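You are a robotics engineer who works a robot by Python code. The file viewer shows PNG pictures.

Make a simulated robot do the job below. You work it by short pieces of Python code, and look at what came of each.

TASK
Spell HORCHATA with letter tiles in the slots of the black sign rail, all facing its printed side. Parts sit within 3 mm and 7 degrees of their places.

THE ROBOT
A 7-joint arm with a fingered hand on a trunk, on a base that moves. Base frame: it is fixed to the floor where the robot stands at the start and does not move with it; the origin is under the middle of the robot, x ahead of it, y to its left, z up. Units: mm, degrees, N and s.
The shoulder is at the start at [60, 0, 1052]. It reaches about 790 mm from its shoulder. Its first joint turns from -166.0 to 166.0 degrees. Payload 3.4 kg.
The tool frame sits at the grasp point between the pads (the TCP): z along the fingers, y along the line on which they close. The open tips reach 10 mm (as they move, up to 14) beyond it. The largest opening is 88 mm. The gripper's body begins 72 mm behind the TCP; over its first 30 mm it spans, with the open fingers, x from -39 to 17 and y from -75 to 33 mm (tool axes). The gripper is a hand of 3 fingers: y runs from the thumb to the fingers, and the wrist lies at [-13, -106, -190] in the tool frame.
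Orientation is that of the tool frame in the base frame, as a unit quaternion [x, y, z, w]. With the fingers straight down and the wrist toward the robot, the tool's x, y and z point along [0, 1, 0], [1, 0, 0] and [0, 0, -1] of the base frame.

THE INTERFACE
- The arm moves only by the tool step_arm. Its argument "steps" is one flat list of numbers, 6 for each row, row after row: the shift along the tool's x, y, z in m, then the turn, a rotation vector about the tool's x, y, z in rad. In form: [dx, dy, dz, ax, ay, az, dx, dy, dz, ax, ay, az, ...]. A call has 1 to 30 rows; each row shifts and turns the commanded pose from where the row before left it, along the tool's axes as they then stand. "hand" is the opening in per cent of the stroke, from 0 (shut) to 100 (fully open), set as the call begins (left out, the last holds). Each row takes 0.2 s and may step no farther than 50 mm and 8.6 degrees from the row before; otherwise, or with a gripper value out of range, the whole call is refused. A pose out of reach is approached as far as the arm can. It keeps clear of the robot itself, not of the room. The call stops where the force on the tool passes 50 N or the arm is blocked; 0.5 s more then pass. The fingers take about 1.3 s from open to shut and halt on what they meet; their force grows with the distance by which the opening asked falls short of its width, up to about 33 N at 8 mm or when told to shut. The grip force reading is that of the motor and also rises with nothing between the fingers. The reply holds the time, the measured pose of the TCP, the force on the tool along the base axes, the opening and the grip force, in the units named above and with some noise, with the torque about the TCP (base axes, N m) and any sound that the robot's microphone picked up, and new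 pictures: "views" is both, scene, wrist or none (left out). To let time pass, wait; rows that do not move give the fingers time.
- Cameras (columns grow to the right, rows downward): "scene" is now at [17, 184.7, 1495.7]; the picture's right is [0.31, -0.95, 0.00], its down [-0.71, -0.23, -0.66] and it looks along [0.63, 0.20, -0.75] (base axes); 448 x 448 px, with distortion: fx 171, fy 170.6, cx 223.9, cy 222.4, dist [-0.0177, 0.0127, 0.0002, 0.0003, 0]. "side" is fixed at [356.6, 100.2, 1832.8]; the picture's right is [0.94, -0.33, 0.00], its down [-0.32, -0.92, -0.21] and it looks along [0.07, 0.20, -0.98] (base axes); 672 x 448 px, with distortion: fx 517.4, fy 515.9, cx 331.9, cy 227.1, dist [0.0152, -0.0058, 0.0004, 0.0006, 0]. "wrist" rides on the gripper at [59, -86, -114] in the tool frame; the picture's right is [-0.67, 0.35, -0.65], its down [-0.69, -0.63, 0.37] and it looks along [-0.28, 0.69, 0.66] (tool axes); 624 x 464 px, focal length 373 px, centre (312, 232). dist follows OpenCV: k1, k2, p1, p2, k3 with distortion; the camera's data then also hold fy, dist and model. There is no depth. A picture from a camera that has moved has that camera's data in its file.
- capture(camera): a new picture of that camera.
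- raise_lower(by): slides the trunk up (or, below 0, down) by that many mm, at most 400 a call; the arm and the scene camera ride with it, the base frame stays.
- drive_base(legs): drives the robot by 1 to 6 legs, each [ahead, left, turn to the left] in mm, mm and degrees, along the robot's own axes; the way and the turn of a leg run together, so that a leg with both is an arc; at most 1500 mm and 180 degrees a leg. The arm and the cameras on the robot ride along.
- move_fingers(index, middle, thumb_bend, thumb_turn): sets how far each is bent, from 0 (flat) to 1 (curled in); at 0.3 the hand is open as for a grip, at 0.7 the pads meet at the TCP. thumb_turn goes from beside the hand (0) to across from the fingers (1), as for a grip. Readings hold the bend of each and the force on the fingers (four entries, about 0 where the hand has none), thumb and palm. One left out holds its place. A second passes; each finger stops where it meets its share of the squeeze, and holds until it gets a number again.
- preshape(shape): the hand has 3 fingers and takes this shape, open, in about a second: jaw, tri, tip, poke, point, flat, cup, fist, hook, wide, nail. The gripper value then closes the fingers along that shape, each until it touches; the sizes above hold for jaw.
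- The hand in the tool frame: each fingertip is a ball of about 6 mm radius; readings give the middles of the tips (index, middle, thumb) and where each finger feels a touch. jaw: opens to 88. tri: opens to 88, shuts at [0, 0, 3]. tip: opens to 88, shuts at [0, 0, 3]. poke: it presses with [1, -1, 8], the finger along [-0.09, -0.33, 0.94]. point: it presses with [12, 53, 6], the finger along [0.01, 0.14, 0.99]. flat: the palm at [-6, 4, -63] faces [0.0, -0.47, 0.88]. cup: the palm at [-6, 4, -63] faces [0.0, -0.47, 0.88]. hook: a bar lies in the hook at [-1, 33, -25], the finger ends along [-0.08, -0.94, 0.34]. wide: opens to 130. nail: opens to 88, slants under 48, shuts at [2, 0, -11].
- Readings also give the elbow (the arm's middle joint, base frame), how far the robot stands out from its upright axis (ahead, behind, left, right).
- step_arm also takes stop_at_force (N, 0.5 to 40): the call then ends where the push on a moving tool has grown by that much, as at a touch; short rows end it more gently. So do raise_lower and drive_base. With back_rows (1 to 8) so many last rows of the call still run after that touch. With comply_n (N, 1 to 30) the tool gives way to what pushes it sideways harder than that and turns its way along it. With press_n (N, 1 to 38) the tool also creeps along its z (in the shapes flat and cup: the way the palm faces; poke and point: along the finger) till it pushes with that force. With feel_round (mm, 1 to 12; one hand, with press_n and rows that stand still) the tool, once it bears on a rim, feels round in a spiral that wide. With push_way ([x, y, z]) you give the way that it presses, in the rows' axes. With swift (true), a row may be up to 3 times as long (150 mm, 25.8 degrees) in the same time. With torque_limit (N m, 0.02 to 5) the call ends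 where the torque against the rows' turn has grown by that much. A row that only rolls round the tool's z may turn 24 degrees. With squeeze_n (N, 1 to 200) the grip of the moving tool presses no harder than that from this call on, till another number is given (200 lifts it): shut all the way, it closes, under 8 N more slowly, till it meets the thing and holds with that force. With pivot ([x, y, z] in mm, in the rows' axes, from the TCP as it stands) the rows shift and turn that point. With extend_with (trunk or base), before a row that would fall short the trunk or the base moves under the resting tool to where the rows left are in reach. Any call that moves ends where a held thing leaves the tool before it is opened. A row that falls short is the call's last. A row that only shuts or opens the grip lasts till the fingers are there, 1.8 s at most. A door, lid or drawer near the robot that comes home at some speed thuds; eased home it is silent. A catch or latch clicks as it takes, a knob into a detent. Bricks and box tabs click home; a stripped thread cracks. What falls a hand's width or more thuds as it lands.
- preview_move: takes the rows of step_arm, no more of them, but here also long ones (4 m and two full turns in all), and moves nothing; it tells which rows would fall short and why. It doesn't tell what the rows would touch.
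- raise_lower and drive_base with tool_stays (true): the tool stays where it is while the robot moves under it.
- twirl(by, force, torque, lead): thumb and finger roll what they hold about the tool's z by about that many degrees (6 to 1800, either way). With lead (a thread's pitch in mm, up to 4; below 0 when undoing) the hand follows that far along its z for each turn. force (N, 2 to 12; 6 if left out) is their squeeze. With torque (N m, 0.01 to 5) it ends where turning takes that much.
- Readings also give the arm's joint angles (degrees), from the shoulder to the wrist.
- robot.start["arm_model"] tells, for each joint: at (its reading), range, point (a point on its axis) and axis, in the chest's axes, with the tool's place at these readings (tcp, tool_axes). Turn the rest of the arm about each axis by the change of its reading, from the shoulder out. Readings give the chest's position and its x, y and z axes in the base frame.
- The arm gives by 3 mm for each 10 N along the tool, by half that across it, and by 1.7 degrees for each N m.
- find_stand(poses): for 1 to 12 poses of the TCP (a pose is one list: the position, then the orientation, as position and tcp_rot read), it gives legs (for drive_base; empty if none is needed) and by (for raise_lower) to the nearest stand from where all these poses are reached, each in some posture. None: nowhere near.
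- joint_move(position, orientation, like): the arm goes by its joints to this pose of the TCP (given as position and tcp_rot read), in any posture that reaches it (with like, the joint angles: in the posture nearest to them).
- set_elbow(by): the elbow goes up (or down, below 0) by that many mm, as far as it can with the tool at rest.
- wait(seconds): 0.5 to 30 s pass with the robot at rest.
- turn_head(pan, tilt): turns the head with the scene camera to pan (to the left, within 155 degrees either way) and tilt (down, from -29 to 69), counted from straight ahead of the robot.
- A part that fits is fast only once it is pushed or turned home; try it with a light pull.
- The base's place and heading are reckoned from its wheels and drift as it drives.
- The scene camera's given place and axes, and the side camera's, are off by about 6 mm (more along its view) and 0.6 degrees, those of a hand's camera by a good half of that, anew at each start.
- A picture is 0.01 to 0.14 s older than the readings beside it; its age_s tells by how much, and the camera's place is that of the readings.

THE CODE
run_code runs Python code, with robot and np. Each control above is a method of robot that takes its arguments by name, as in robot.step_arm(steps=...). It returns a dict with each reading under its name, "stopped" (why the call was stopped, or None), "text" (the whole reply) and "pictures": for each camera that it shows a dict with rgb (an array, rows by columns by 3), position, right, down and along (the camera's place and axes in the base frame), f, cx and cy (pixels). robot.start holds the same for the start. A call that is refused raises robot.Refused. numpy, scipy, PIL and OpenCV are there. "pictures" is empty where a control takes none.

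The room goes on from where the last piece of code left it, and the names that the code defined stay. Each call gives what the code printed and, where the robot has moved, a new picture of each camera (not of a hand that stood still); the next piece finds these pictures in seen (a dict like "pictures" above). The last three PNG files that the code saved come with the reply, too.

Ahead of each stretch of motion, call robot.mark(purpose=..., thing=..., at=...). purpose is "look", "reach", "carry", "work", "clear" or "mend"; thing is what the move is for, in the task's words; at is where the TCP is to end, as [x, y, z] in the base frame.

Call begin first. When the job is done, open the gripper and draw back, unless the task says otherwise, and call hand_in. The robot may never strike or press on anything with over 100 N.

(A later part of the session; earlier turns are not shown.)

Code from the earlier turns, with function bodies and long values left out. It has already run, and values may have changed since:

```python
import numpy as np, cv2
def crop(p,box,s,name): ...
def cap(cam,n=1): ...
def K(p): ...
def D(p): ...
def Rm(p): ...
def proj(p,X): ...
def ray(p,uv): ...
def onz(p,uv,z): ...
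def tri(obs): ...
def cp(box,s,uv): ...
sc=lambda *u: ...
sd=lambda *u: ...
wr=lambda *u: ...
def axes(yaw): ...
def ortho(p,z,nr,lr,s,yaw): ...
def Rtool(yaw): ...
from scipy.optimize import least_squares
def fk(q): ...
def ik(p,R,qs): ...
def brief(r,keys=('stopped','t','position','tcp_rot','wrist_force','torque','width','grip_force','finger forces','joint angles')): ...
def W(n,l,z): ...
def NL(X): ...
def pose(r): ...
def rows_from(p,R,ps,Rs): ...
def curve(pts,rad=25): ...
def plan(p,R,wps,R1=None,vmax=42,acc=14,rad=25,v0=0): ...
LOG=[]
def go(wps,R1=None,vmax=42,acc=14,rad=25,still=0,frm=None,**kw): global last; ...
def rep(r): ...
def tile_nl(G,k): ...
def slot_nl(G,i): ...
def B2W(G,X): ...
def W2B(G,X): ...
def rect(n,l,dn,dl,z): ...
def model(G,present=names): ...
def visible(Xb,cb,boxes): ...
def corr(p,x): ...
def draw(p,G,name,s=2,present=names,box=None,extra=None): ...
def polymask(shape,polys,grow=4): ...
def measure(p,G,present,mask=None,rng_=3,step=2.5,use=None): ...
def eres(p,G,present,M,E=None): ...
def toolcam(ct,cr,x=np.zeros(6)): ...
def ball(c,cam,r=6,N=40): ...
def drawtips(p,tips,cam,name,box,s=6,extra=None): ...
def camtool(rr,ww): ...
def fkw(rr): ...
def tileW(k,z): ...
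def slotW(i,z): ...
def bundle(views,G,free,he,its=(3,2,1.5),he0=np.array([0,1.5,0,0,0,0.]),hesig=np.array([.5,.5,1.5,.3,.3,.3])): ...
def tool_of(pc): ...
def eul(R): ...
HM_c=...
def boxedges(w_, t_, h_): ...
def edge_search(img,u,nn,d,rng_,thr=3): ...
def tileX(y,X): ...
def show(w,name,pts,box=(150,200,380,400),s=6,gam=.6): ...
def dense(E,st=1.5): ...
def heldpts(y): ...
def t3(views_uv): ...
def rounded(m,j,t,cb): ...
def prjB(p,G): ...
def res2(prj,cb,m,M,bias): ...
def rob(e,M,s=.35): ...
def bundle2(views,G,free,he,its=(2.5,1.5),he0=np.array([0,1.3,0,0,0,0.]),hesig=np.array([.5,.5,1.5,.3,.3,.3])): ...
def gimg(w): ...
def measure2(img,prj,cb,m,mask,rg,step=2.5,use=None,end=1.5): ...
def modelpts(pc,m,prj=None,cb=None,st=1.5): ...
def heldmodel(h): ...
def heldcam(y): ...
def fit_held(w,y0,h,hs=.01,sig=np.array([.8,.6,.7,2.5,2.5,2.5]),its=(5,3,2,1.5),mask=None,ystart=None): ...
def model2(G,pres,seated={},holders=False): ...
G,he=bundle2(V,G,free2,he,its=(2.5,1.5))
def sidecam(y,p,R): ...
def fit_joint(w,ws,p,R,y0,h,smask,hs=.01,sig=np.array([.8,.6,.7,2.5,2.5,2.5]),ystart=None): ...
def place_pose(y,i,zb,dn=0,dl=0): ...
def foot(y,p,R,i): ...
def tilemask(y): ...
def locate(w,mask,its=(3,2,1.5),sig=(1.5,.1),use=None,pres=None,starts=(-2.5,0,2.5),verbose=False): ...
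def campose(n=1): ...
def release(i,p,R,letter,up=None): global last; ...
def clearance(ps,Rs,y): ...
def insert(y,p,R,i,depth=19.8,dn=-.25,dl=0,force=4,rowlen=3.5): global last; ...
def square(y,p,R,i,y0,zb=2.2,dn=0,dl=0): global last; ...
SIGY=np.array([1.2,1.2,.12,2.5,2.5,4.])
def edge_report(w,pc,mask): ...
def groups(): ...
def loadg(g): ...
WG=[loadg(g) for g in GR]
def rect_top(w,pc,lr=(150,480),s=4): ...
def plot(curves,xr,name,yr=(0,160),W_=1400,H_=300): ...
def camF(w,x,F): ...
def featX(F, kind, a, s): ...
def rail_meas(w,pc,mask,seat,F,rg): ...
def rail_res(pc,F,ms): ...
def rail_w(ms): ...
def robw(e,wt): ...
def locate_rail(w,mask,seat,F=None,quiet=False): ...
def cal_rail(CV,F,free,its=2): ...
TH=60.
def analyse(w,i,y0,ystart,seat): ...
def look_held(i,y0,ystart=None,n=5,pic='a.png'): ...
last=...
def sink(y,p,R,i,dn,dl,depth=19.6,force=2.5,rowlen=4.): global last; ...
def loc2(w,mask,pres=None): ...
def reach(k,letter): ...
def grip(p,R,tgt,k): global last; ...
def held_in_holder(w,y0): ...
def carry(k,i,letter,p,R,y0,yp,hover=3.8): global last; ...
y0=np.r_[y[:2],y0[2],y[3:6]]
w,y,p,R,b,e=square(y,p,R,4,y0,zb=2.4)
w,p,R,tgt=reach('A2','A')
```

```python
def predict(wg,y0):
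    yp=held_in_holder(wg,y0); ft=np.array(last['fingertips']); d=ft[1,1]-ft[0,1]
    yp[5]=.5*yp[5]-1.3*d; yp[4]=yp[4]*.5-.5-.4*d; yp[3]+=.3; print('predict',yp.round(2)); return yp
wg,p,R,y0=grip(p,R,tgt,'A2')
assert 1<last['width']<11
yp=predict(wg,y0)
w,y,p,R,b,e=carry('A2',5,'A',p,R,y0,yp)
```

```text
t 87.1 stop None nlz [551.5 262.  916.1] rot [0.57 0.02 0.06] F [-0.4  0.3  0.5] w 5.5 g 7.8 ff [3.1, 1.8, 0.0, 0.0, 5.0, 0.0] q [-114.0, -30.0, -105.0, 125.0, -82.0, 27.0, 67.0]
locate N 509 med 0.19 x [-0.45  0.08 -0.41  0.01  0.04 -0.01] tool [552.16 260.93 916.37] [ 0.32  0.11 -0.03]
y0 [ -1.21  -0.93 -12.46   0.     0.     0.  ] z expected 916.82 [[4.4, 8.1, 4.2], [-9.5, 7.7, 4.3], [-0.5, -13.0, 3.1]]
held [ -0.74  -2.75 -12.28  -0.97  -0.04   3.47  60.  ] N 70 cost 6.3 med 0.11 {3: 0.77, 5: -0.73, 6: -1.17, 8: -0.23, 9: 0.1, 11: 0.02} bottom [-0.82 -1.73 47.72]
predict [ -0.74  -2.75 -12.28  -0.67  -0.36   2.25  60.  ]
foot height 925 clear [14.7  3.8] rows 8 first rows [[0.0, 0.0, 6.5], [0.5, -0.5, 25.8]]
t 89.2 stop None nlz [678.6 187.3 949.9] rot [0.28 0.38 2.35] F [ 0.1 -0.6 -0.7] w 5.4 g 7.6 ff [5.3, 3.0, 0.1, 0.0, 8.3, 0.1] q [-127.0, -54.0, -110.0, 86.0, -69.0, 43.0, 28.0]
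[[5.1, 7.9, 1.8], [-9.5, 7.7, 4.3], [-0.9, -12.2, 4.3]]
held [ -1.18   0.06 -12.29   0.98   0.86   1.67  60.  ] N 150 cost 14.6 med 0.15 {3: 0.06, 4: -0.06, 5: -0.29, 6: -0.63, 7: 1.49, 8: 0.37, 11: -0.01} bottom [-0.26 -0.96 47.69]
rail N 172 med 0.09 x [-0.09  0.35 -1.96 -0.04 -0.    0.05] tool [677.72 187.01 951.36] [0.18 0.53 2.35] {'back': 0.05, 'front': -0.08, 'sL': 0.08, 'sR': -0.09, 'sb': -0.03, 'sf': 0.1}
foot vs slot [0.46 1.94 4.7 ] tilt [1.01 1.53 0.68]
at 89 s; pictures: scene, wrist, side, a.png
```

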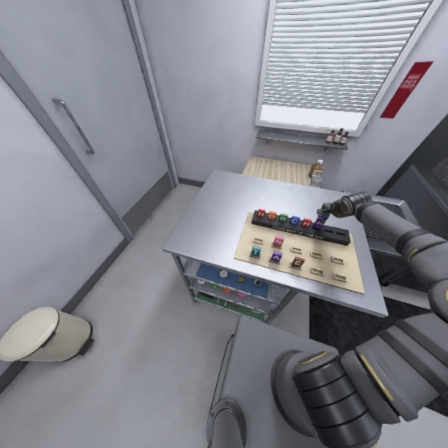

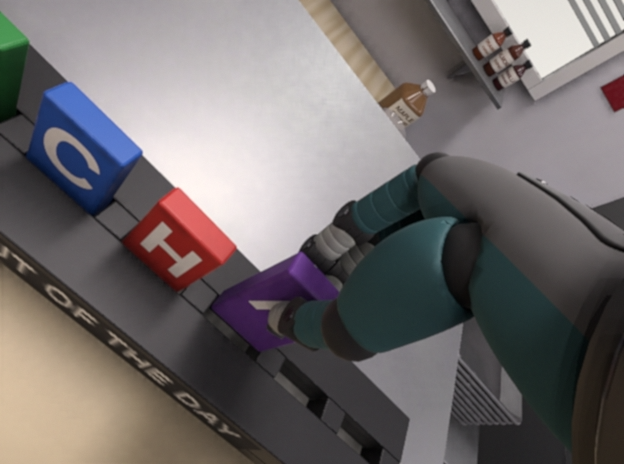

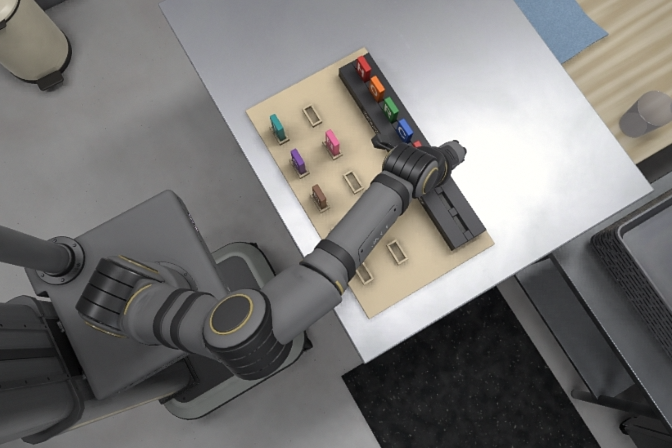

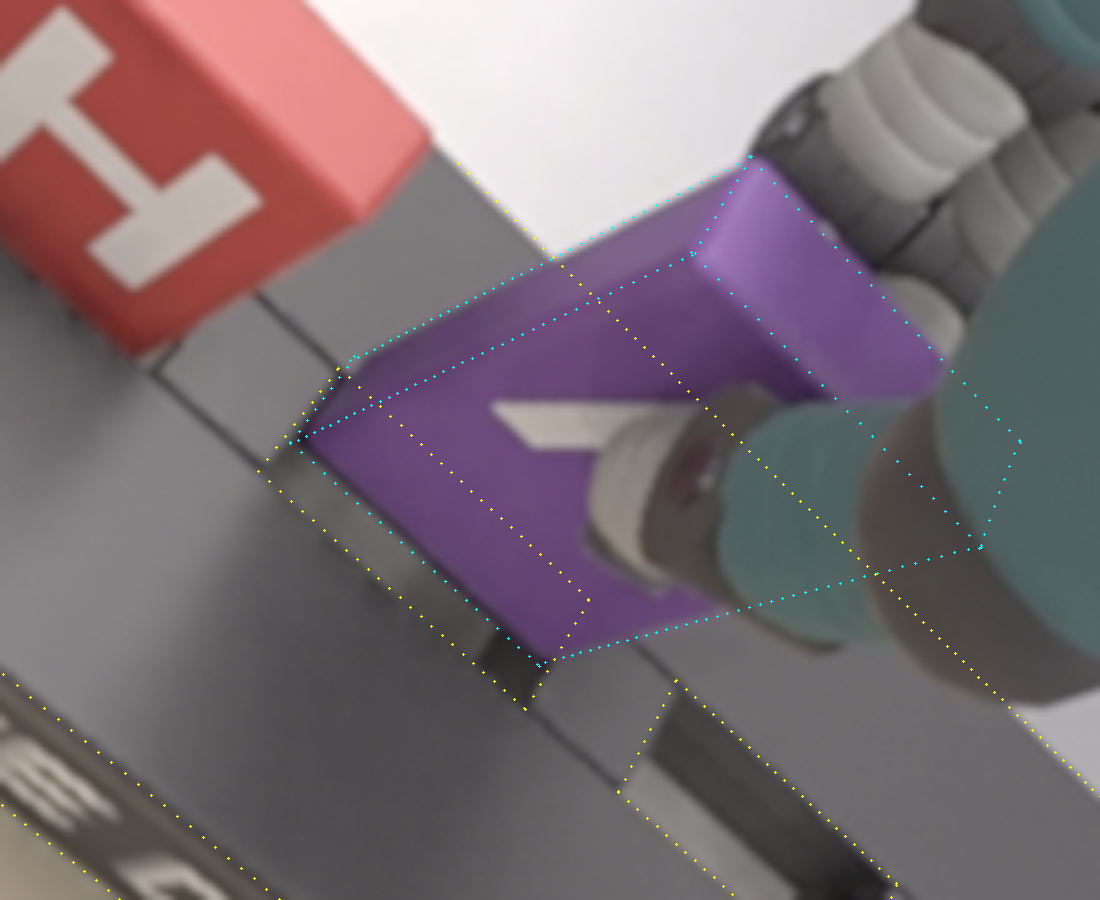

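```python
def chroma(w):
    if 'ch' not in w:
        g=gimg(w); m=g.mean(2,keepdims=True); w['ch']=(g-m)*1.0+.25
    return w['ch']
def fit_held2(w,y0,ystart,sig=SIGY):
    y=np.r_[ystart[:6],TH]
    for rg in (4,2.5,1.5):
        m=heldmodel(TH); M=measure2(gimg(w),*heldcam(y),m,HM_c,rg,step=1.8,end=2); Mc=measure2(chroma(w),*heldcam(y),m,HM_c,rg,step=1.8,end=2); Mc[:,6]=0
        cs=(4,7,5,11); M=np.vstack([M[~np.isin(M[:,0],cs)],Mc[np.isin(Mc[:,0],cs)]]); M[np.isin(M[:,0],(6,8,9)),7]=.35
        res=lambda y:res2(*heldcam(y),m,M,G['bw'])
        s=least_squares(lambda z:np.r_[(z-y0)/sig,rob(res(np.r_[z,TH]),M)],y[:6],method='lm'); y=np.r_[s.x,TH]
    e=res(y); print('held2',y.round(2),'N',len(M),'cost',round(s.cost,1),{int(j):round(float(np.median(e[M[:,0]==j])),2) for j in set(M[:,0])},'bottom',tileX(y,np.array([0,0,TH])).round(2))
    return y
y0=np.r_[-1,0,y0[2],0,0,0]
GR=groups(); print(len(GR))
for gi,zt,ys,nm in [(16,-12.1,[0,0,-12,.2,.5,.2],'O before: .41 -.15'),(22,-11,[1,1.1,-11,1.4,-1,-6],'R before: -.64 .44'),(7,-11.9,[-.35,1,-12,1,-2.4,-2.7],'H before -3 .18')]:
    print(nm); fit_held2(WG[gi],np.r_[0,.5,zt,0,-1.5,-2],np.r_[ys,TH])
y=fit_held2(w,y0,y); foot(y,p,R,5)
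show(w,'a.png',[(modelpts(None,heldmodel(y[6]),*heldcam(y)),(0,255,255))],box=(190,240,350,370),s=7)
```

```text
{'position': [34.7, 388.1, 1244.6], 'right': [0.3472, -0.6685, 0.6577], 'down': [-0.6275, -0.6867, -0.3669], 'along': [0.6969, -0.2854, -0.658], 'f': 373.4, 'cx': 312.0, 'cy': 232.0, 'age_s': 0.111}
45
O before: .41 -.15
held2 [  0.29  -0.13 -12.11   0.06   0.17   0.32  60.  ] N 147 cost 6.7 {3: -0.0, 4: -0.01, 5: 0.13, 6: -0.23, 7: -0.64, 8: 0.03, 11: -0.11} bottom [ 0.47 -0.19 47.89]
R before: -.64 .44
held2 [  0.88   1.86 -11.01   0.56  -2.32  -4.71  60.  ] N 75 cost 4.1 {3: -0.0, 6: -1.29, 8: 0.19, 9: 0.22, 11: -0.09} bottom [-1.58  1.38 48.94]
H before -3 .18
held2 [ -0.06   1.29 -11.93   1.17  -2.75  -2.61  60.  ] N 146 cost 7.0 {3: -0.14, 4: -0.01, 5: 0.24, 6: -0.16, 8: -0.44, 11: -0.05} bottom [-2.97  0.12 47.99]
held2 [ -0.9    0.12 -12.3    0.02   0.02   2.37  60.  ] N 68 cost 4.3 {8: -0.75, 11: -0.01, 3: 0.03, 6: -1.39} bottom [-0.88  0.1  47.7 ]
foot vs slot [1.54 1.37 4.68] tilt [ 0.19  0.55 -0.02]
at 89 s; pictures: a.png
```

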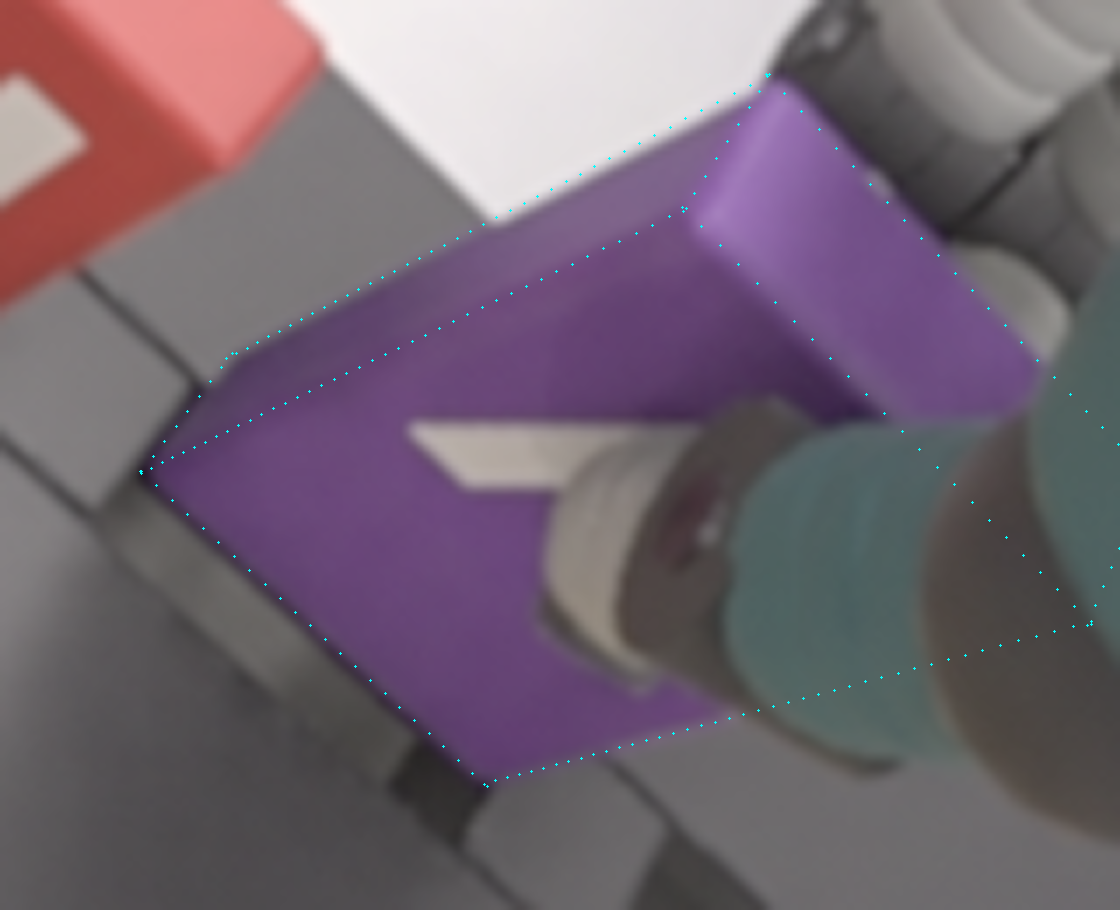

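```python
def chroma(w):
    g=gimg(w); c=g-g.mean(2,keepdims=True); k=.25/np.abs(c[315:328,240:258].mean((0,1))).max()
    return np.clip(c*k+.6,.01,None)
for gi,zt,ys,nm in [(16,-12.1,[0,0,-12,.2,.5,.2],'O before: .41 -.15'),(22,-11,[1,1.1,-11,1.4,-1,-6],'R before: -.64 .44'),(7,-11.9,[-.35,1,-12,1,-2.4,-2.7],'H before -3 .18')]:
    print(nm); fit_held2(WG[gi],np.r_[0,.5,zt,0,-1.5,-2],np.r_[ys,TH])
y=fit_held2(w,y0,y); foot(y,p,R,5)
show(w,'a.png',[(modelpts(None,heldmodel(y[6]),*heldcam(y)),(0,255,255))],box=(190,240,350,370),s=7)
```

```text
O before: .41 -.15
held2 [  0.29  -0.12 -12.11   0.06   0.16   0.33  60.  ] N 157 cost 7.8 {3: 0.02, 4: 0.0, 5: 0.12, 6: -0.25, 7: -0.12, 8: 0.03, 11: -0.12} bottom [ 0.46 -0.19 47.89]
R before: -.64 .44
held2 [  0.82   1.78 -11.03   1.34  -1.14  -5.46  60.  ] N 153 cost 9.6 {3: 0.07, 4: -0.03, 5: 0.51, 6: -1.09, 7: -0.8, 8: 0.44, 9: 0.37, 11: -0.14} bottom [-0.44  0.43 48.94]
H before -3 .18
held2 [ -0.05   1.29 -11.93   1.17  -2.77  -2.61  60.  ] N 160 cost 8.9 {3: -0.13, 4: 0.02, 5: 0.24, 6: -0.17, 7: -0.27, 8: -0.43, 11: -0.07} bottom [-2.98  0.13 47.99]
held2 [ -0.91   0.02 -12.33  -0.37   0.17   2.8   60.  ] N 142 cost 8.9 {3: 0.02, 4: -0.02, 5: 0.75, 6: -1.27, 7: -1.0, 8: -0.59, 11: -0.09} bottom [-0.74  0.41 47.67]
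foot vs slot [1.85 1.52 4.71] tilt [ 0.34  0.16 -0.44]
at 89 s; pictures: a.png
```

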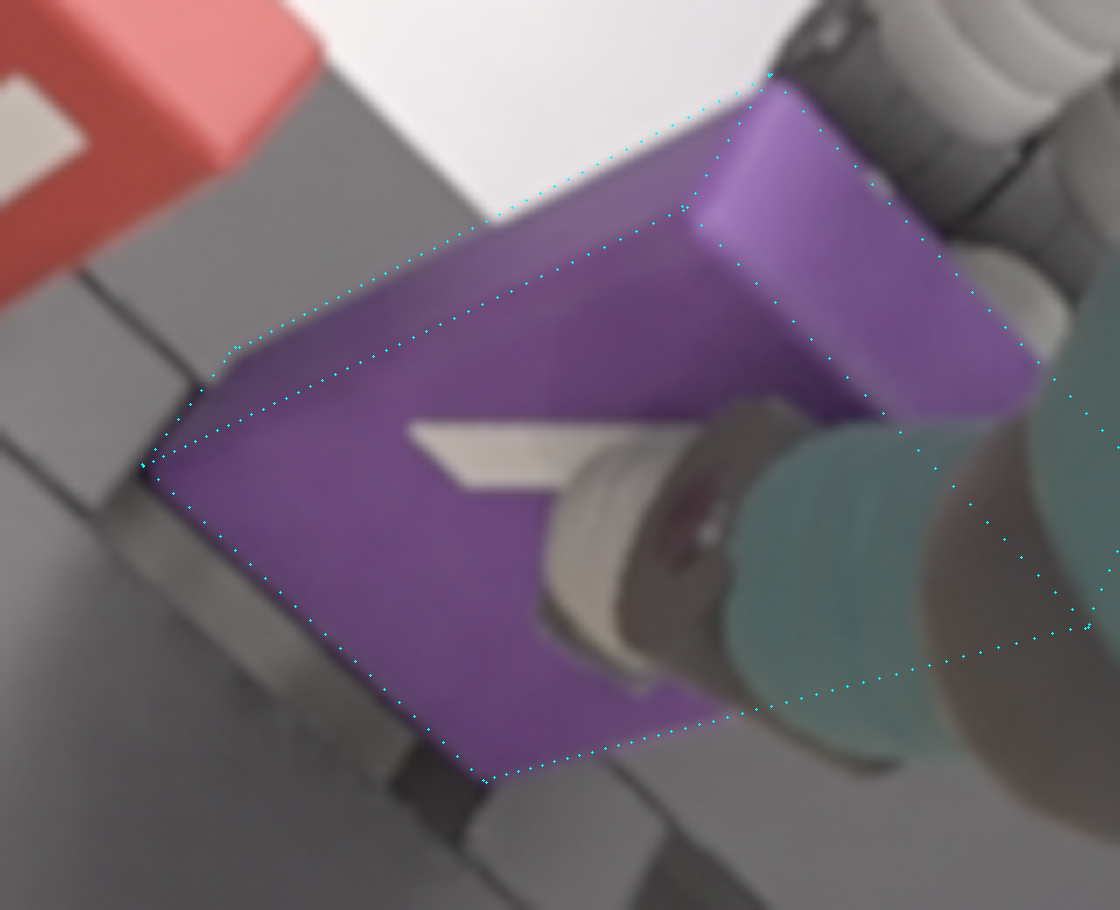

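```python
def analyse(w,i,y0,ystart,seat):
    y=fit_held(w,y0,TH,ystart=ystart,sig=SIGY); y=fit_held2(w,y0,y); pc,p,R,x,ms=locate_rail(w,tilemask(y),seat); b,e=foot(y,p,R,i); return y,pc,p,R,b,e
y0=np.r_[y[:2],y0[2],y[3:6]]
w,y,p,R,b,e=square(y,p,R,5,y0,zb=2.3,dn=.1,dl=0)
```

```text
t 89.9 stop None nlz [678.2 186.4 947.8] rot [-0.22  0.27  2.83] F [-0.5  0.6 -0.5] w 5.4 g 7.9 ff [5.3, 3.1, 0.0, 0.0, 8.2, 0.1] q [-126.0, -54.0, -110.0, 87.0, -69.0, 42.0, 28.0]
[[5.1, 7.9, 1.8], [-9.5, 7.7, 4.3], [-0.9, -12.2, 4.3]]
held [ -1.14   0.16 -12.32  -0.14   0.05   1.94  60.  ] N 158 cost 12.1 med 0.16 {3: 0.03, 4: -0.01, 5: 0.24, 6: -1.04, 7: -0.1, 8: 0.37, 11: -0.07} bottom [-1.09  0.3  47.68]
held2 [ -0.76   0.14 -12.33  -0.13  -0.36   2.19  60.  ] N 151 cost 12.0 {3: -0.03, 4: -0.06, 5: 0.41, 6: -1.58, 7: -0.02, 8: 0.18, 11: -0.54} bottom [-1.14  0.27 47.67]
rail N 173 med 0.09 x [ 0.17  1.43 -1.08  0.06 -0.03 -0.05] tool [676.99 184.94 949.09] [-0.25  0.24  2.76] {'back': 0.05, 'front': -0.06, 'sL': 0.06, 'sR': -0.07, 'sb': -0.08, 'sf': 0.07}
foot vs slot [ 1.25 -1.3   2.45] tilt [-0.62  0.09  0.56]
at 90 s; pictures: scene, wrist, side, a.png
```

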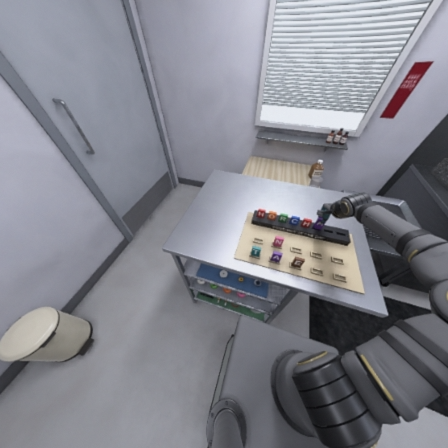

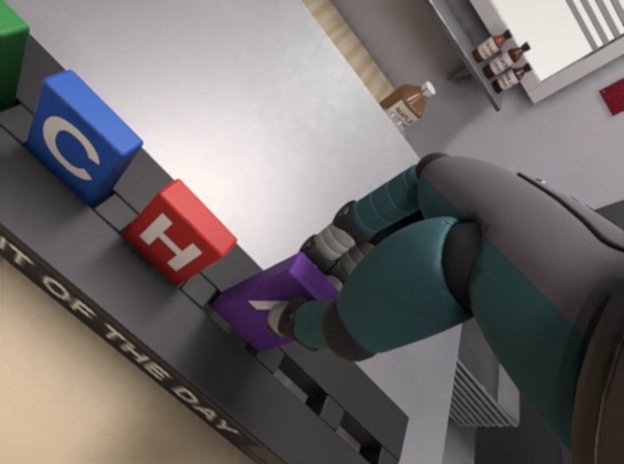

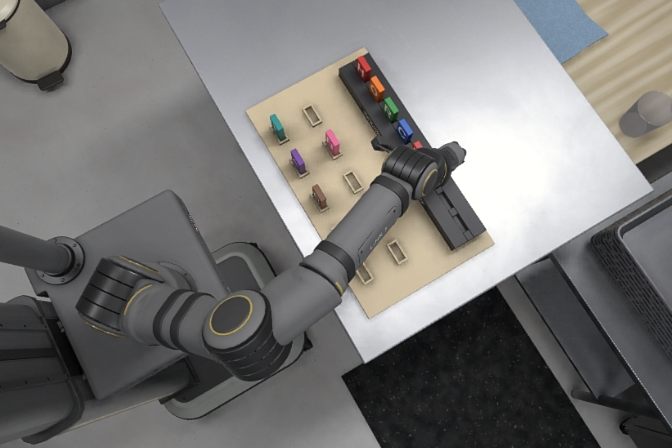

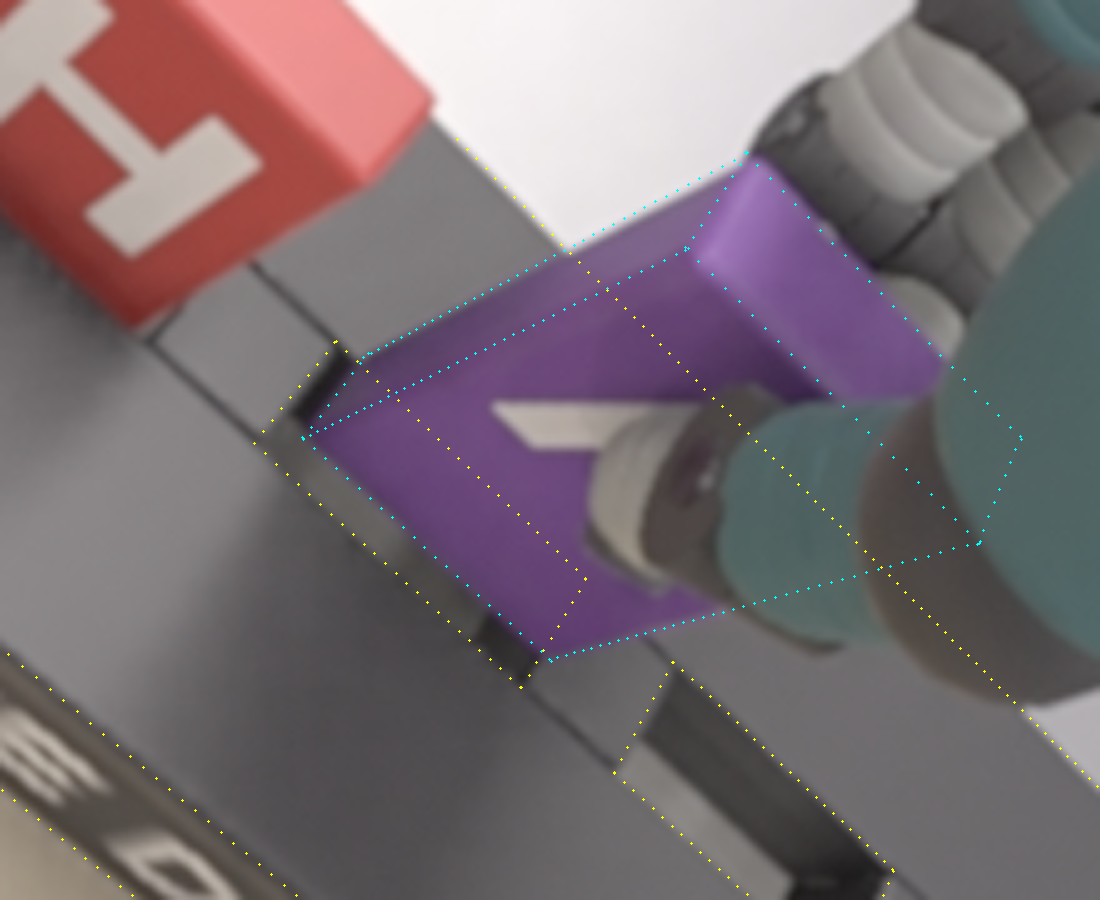

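```python
def nudge(y,p,R,i,y0,dn,dl,dz):
    global last
    last=robot.step_arm(steps=rows_from(p,R,[p+W(dn,dl,dz)],[R])); LOG.append(last); rep(last)
    return look_held(i,y0,y)
w,y,p,R,b,e=nudge(y,p,R,5,y0,-1.0,.7,-1.0)
```

```text
t 90.5 stop None nlz [677.7 186.8 945.3] rot [-0.22  0.27  2.83] F [ 0.5 -0.7  0.4] w 5.4 g 8.3 ff [5.4, 3.1, 0.0, 0.0, 8.3, 0.1] q [-126.0, -54.0, -110.0, 88.0, -69.0, 42.0, 28.0]
held [ -1.14   0.04 -12.32  -0.44   0.     2.77  60.  ] N 155 cost 11.6 med 0.17 {3: 0.04, 4: -0.03, 5: 0.22, 6: -0.85, 7: -0.03, 8: 0.22, 11: -0.04} bottom [-1.14  0.5  47.68]
held2 [ -0.82   0.06 -12.33  -0.31  -0.3    2.65  60.  ] N 155 cost 10.9 {3: -0.01, 4: -0.05, 5: 0.35, 6: -1.52, 7: -0.03, 8: 0.36, 11: -0.48} bottom [-1.14  0.38 47.66]
rail N 173 med 0.09 x [ 0.48  0.36 -1.67 -0.02 -0.03  0.09] tool [675.7  185.28 947.8 ] [-0.32  0.33  2.79] {'back': 0.07, 'front': -0.03, 'sL': 0.05, 'sR': -0.13, 'sb': -0.07, 'sf': 0.05}
foot vs slot [-0.01 -1.01  1.16] tilt [-0.62  0.01  0.14]
at 90 s; pictures: scene, wrist, side, a.png
```

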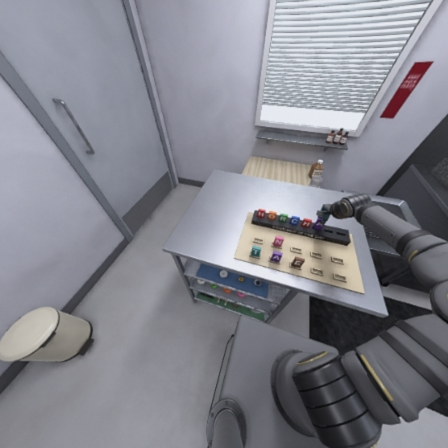

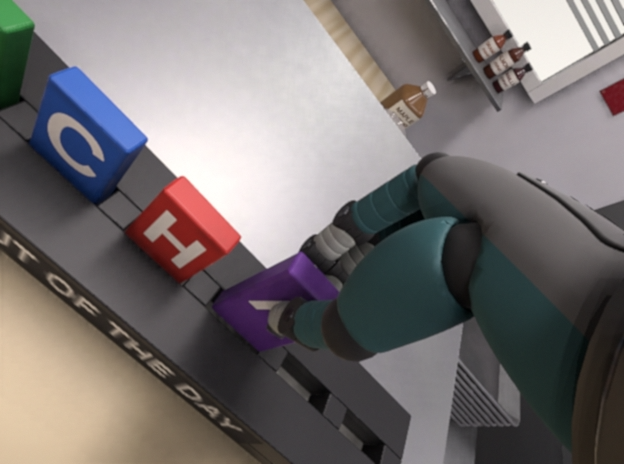

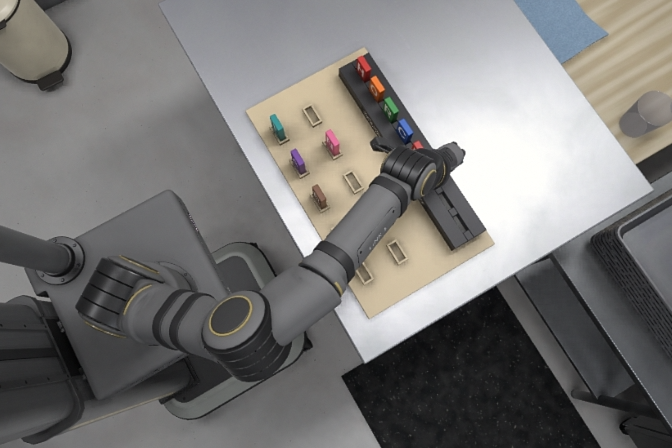

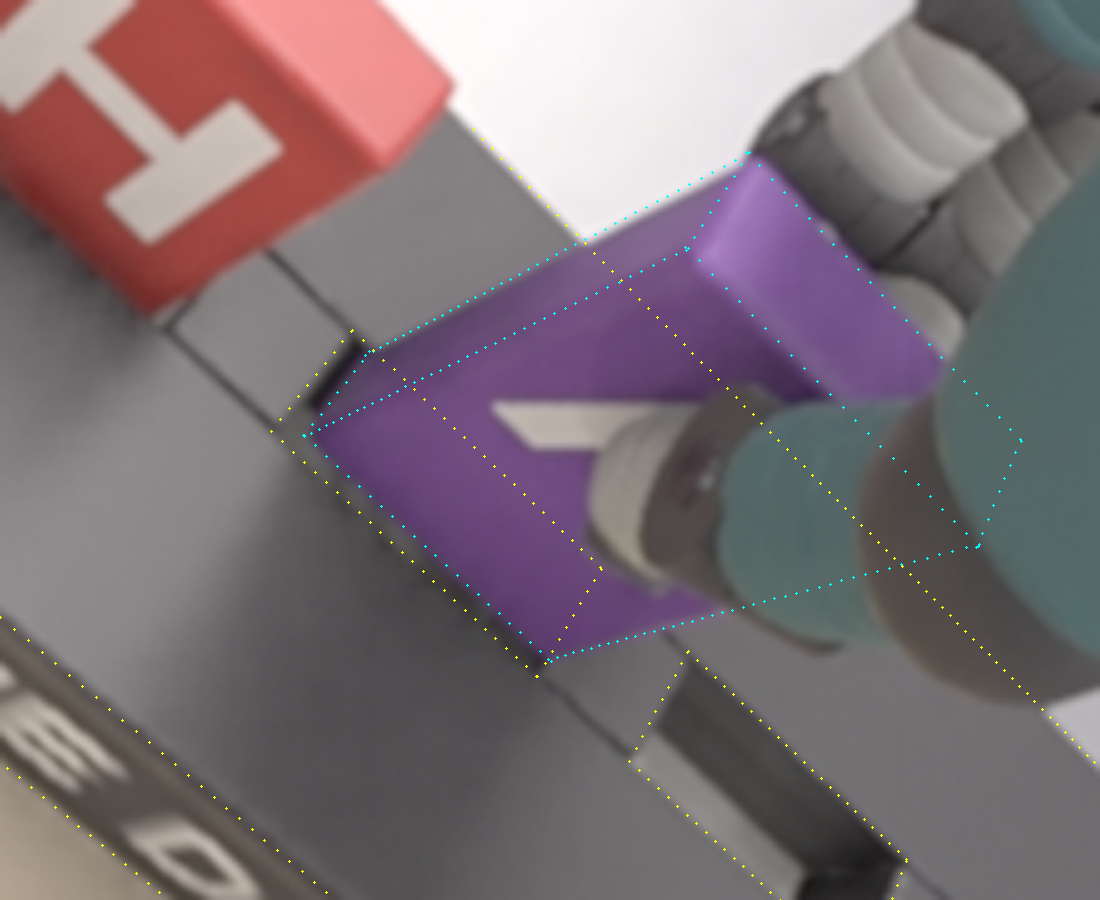

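```python
p,R,b=sink(y,p,R,5,0.05,.9)
```

```text
t 92.6 stop None nlz [676.6 186.9 926.5] rot [-0.23  0.1   2.83] F [ 0.3 -1.2  1.6] w 5.7 g 7.8 ff [5.2, 3.5, 0.0, 0.0, 8.7, 0.0] q [-127.0, -55.0, -112.0, 88.0, -72.0, 39.0, 31.0]
[[5.1, 7.9, 1.8], [-8.9, 7.9, 4.7], [-0.9, -12.2, 4.3]]
rail N 170 med 0.12 x [ 1.43  0.46 -3.11  0.05 -0.05 -0.04] tool [676.08 186.24 929.03] [-0.33  0.22  2.77] {'back': 0.09, 'front': -0.04, 'sL': 0.04, 'sR': -0.08, 'sb': -0.13, 'sf': 0.08}
foot vs slot [  0.47  -0.06 -17.61] tilt [-0.63 -0.11  0.12]
at 93 s; pictures: scene, wrist, side, a.png
```

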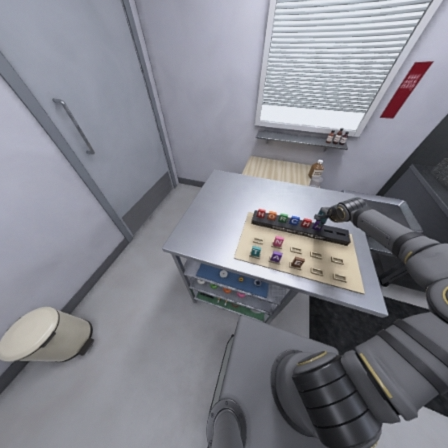

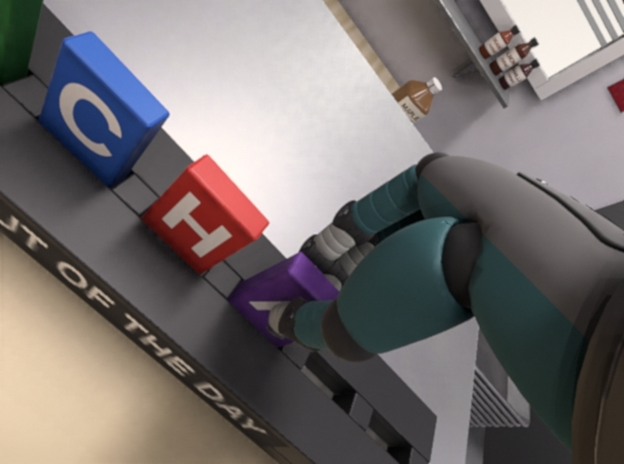

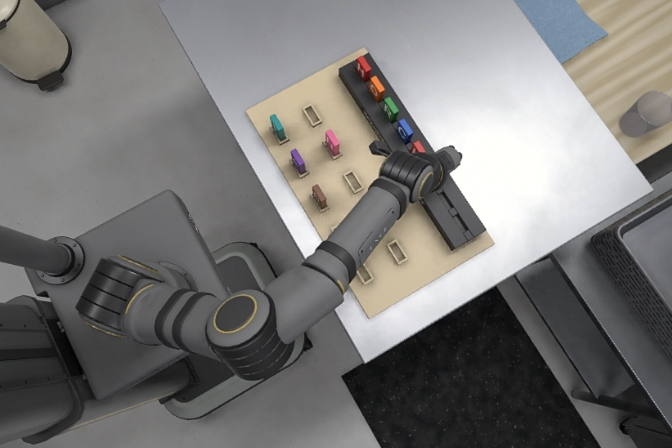

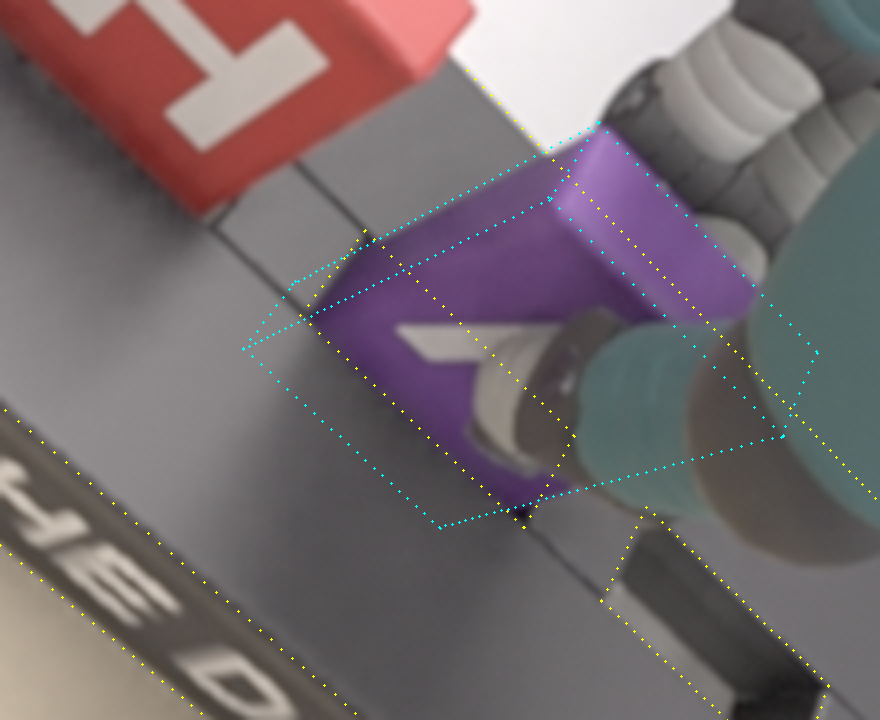

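```python
release(5,p,R,'A')
w,p,R,tgt=reach('T','T')
```

```text
t 95.4 stop None nlz [676.2 187.1 962.6] rot [-0.22  0.27  2.83] F [ 0.7  0.7 -0.5] w 38.2 g 0.0 ff [0.1, 0.1, 0.0, 0.0, 0.0, 0.0] q [-126.0, -53.0, -108.0, 87.0, -68.0, 44.0, 27.0]
t 98.2 stop None nlz [478.1 422.  918.7] rot [ 0.02  0.16 -0.02] F [-0.8 -0.4  0.1] w 38.2 g 0.1 ff [0.1, 0.0, 0.0, 0.1, 0.0, 0.0] q [-145.0, -18.0, -106.0, 130.0, -78.0, 37.0, 96.0]
locate N 329 med 0.19 x [ 1.07  1.17 -0.08 -0.03 -0.    0.15] tool [478.05 420.78 918.21] [-0.17  0.26 -0.  ]
to go [-1.17 -0.51 -1.39]
at 98 s; pictures: scene, wrist, side, a.png
```

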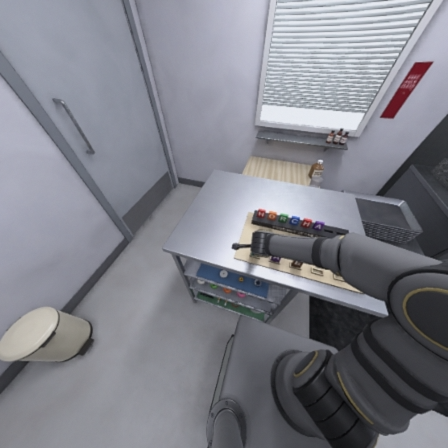

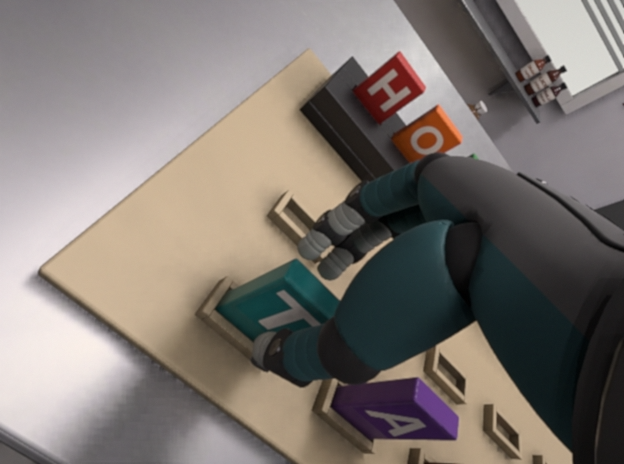

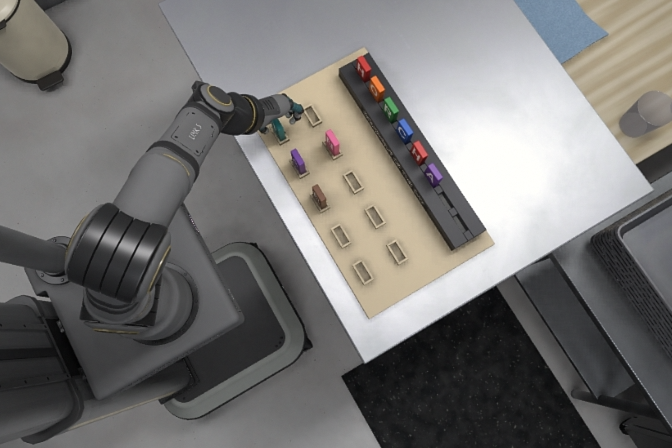

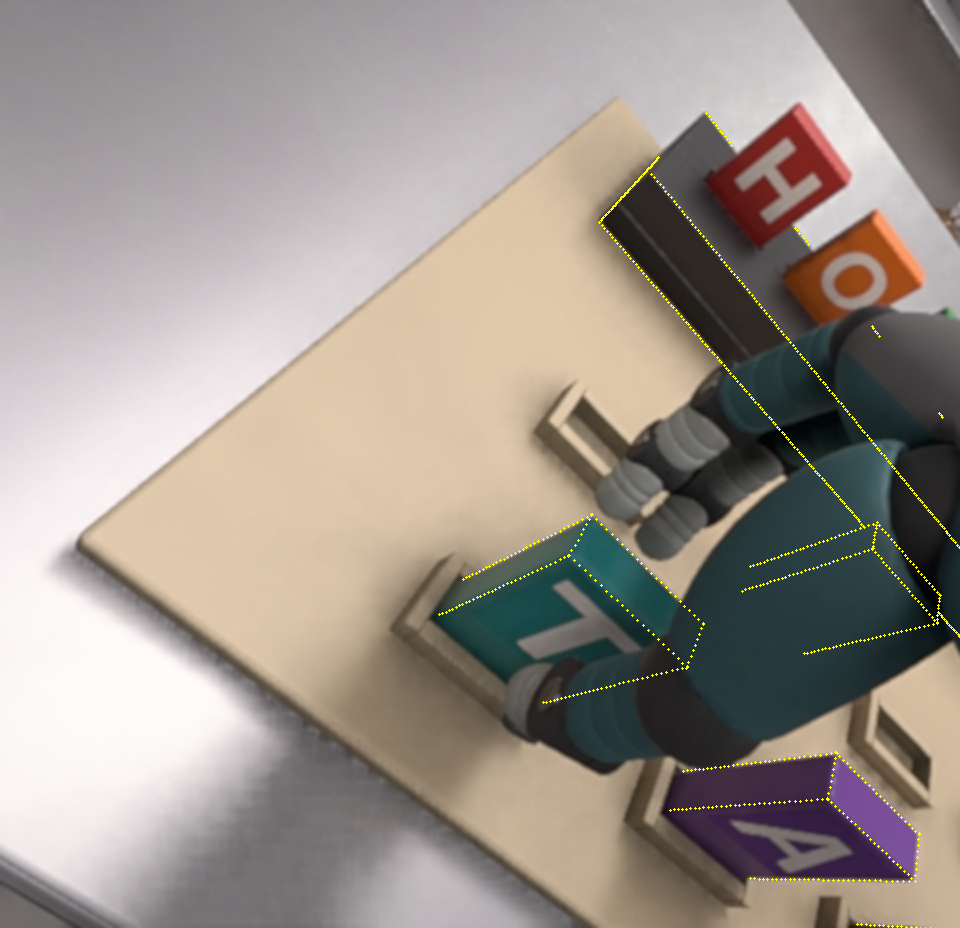

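```python
def predict(wg,y0):
    ft=np.array(last['fingertips']); d=ft[1,1]-ft[0,1]; mid=((ft[0,1]+ft[1,1])/2+ft[2,1])/2
    yp=np.r_[y0[0],mid+1.5,y0[2],.3,-.5-.6*d,-1.9*d+.5,TH]; print('predict',yp.round(2)); return yp
wg,p,R,y0=grip(p,R,tgt,'T')
assert 1<last['width']<11
yp=predict(wg,y0); y0=np.r_[yp[:3],0,0,0]
w,y,p,R,b,e=carry('T',6,'T',p,R,y0,yp)
```

```text
t 100.0 stop None nlz [477.  423.3 918. ] rot [0.02 0.16 0.15] F [0.3 0.5 0.2] w 4.8 g 7.4 ff [3.3, 3.9, 0.0, 0.1, 7.0, 0.0] q [-145.0, -18.0, -106.0, 130.0, -78.0, 37.0, 97.0]
locate N 318 med 0.15 x [0.38 0.25 0.06 0.01 0.03 0.07] tool [476.98 419.83 916.86] [-0.23  0.2   0.07]
y0 [ -0.91  -0.43 -11.96   0.     0.     0.  ] z expected 916.82 [[5.1, 8.7, 3.0], [-9.9, 9.1, 3.6], [-0.4, -10.7, 3.1]]
predict [ -0.91   0.6  -11.97   0.3   -0.74  -0.26  60.  ]
foot height 944 clear [14.9  3.8] rows 14 first rows [[0.0, 0.0, 6.1], [0.0, 0.0, 24.4]]
t 103.3 stop None nlz [676.6 135.3 948.5] rot [ 1.1  -0.43 -0.43] F [-1.1 -0.3  0.2] w 4.5 g 8.0 ff [4.6, 4.4, 0.0, 0.0, 9.0, 0.0] q [-120.0, -59.0, -106.0, 85.0, -72.0, 44.0, 26.0]
[[3.8, 9.5, 3.9], [-8.9, 8.3, 3.5], [-1.4, -11.3, 2.6]]
held [ -1.51   0.55 -11.99  -0.32  -0.28   5.07  60.  ] N 161 cost 12.4 med 0.2 {3: 0.01, 4: -0.09, 5: 0.12, 6: -1.12, 7: -0.08, 8: -0.84, 11: -0.0} bottom [-1.81  0.87 48.01]
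held2 [ -1.39   0.56 -12.    -0.27  -0.27   4.84  60.  ] N 162 cost 9.0 {3: -0.01, 4: -0.02, 5: 0.21, 6: -1.39, 7: -0.27, 8: -0.66, 11: -0.09} bottom [-1.68  0.83 48.  ]
rail N 134 med 0.12 x [ 0.26  1.64 -2.11  0.02 -0.01  0.03] tool [675.32 135.96 949.63] [ 1.04 -0.43 -0.34] {'back': -0.02, 'front': -0.07, 'sL': 0.14, 'sR': -0.08, 'sb': -0.06, 'sf': 0.11}
foot vs slot [0.63 0.12 2.64] tilt [ 0.79 -0.66 -5.18]
at 103 s; pictures: scene, wrist, side, a.png
```

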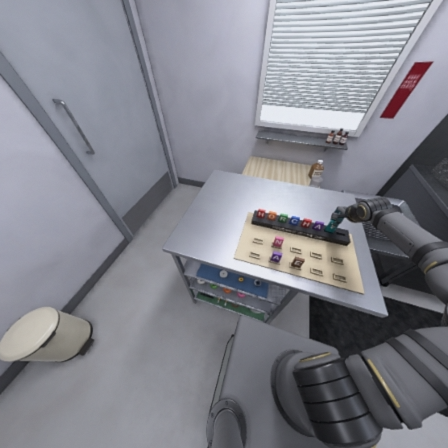

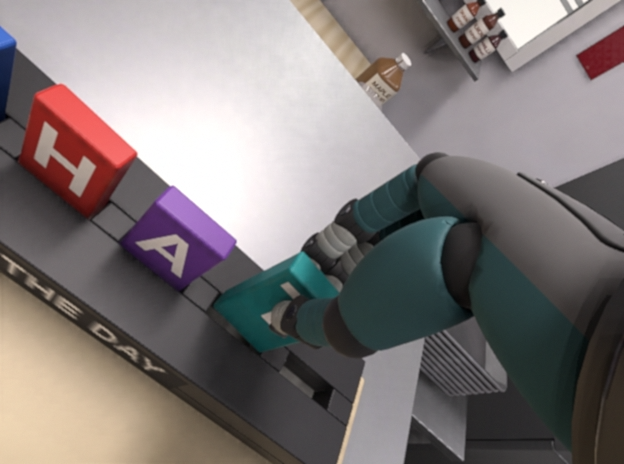

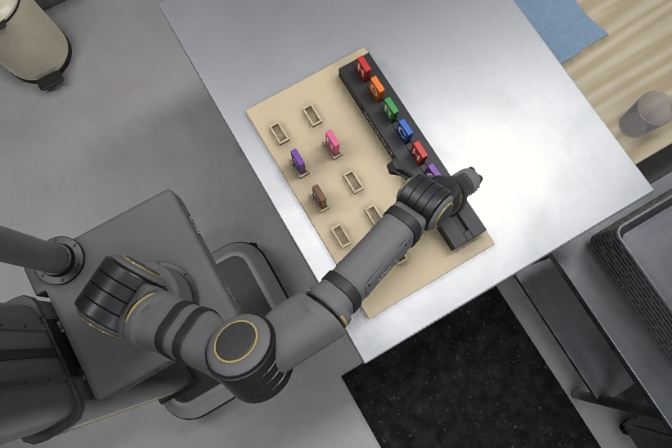

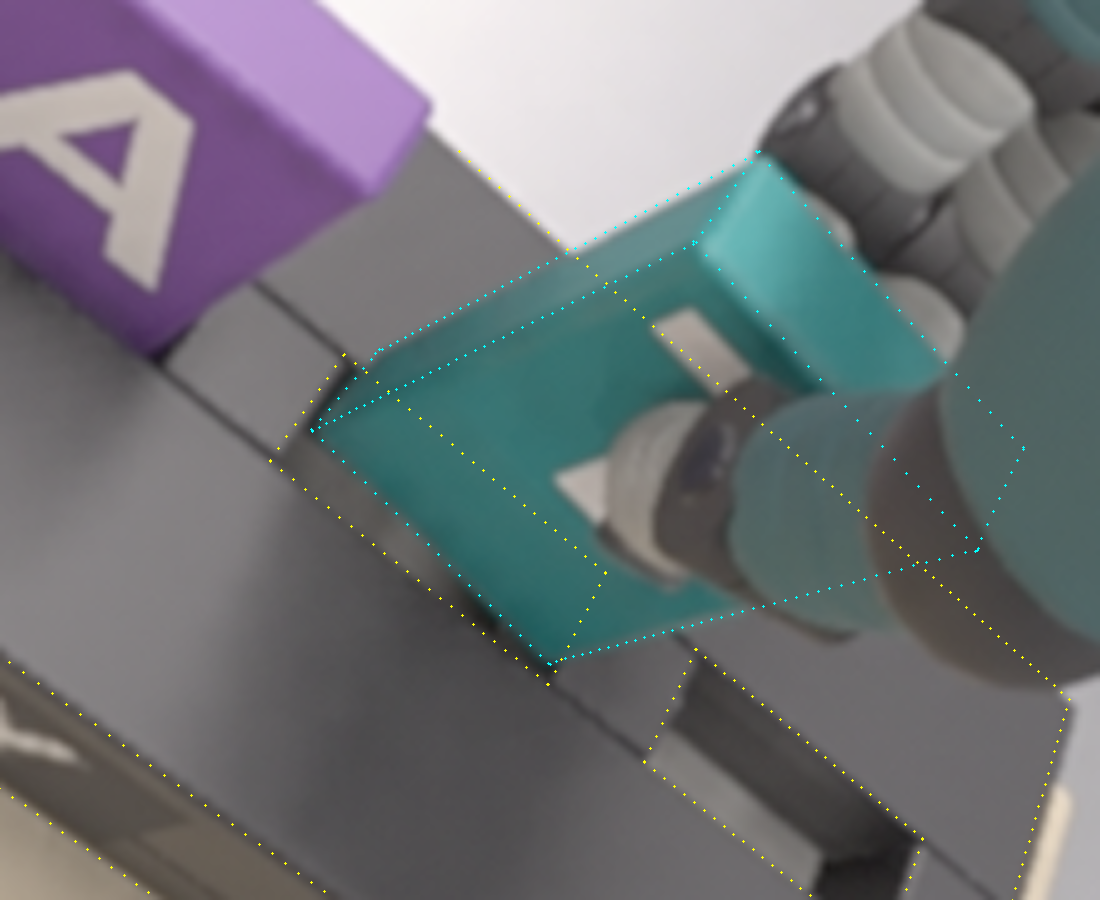

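```python
y0=np.r_[y[:2],y0[2],y[3:6]]; WT=[(w,y.copy())]
w,y,p,R,b,e=square(y,p,R,6,y0,zb=2.2); WT.append((w,y.copy()))
```

```text
t 104.3 stop None nlz [676.3 135.5 948.2] rot [0.21 0.47 4.96] F [ 0.3  0.5 -0.3] w 4.5 g 7.6 ff [4.7, 4.6, 0.0, 0.1, 9.0, 0.0] q [-120.0, -62.0, -104.0, 83.0, -70.0, 46.0, 17.0]
[[3.8, 9.5, 3.9], [-8.9, 8.3, 3.5], [-1.4, -11.3, 2.6]]
held [ -1.65   0.57 -11.99  -0.31  -0.18   4.08  60.  ] N 156 cost 9.2 med 0.13 {3: 0.01, 4: -0.03, 5: 0.09, 6: -0.62, 7: -0.08, 8: -0.87, 11: -0.03} bottom [-1.85  0.88 48.01]
held2 [ -1.48   0.52 -12.    -0.34  -0.26   4.29  60.  ] N 155 cost 7.0 {3: -0.0, 4: -0.03, 5: 0.19, 6: -1.13, 7: -0.25, 8: -0.64, 11: -0.22} bottom [-1.77  0.87 48.  ]
rail N 143 med 0.14 x [ 0.74  0.03 -2.47 -0.03 -0.01  0.06] tool [674.84 136.4  949.41] [0.06 0.5  4.9 ] {'back': 0.03, 'front': -0.2, 'sL': 0.12, 'sR': -0.11, 'sb': -0.12, 'sf': 0.11}
foot vs slot [-0.44 -0.27  2.42] tilt [-0.21  0.14  0.61]
at 104 s; pictures: scene, wrist, side, a.png
```

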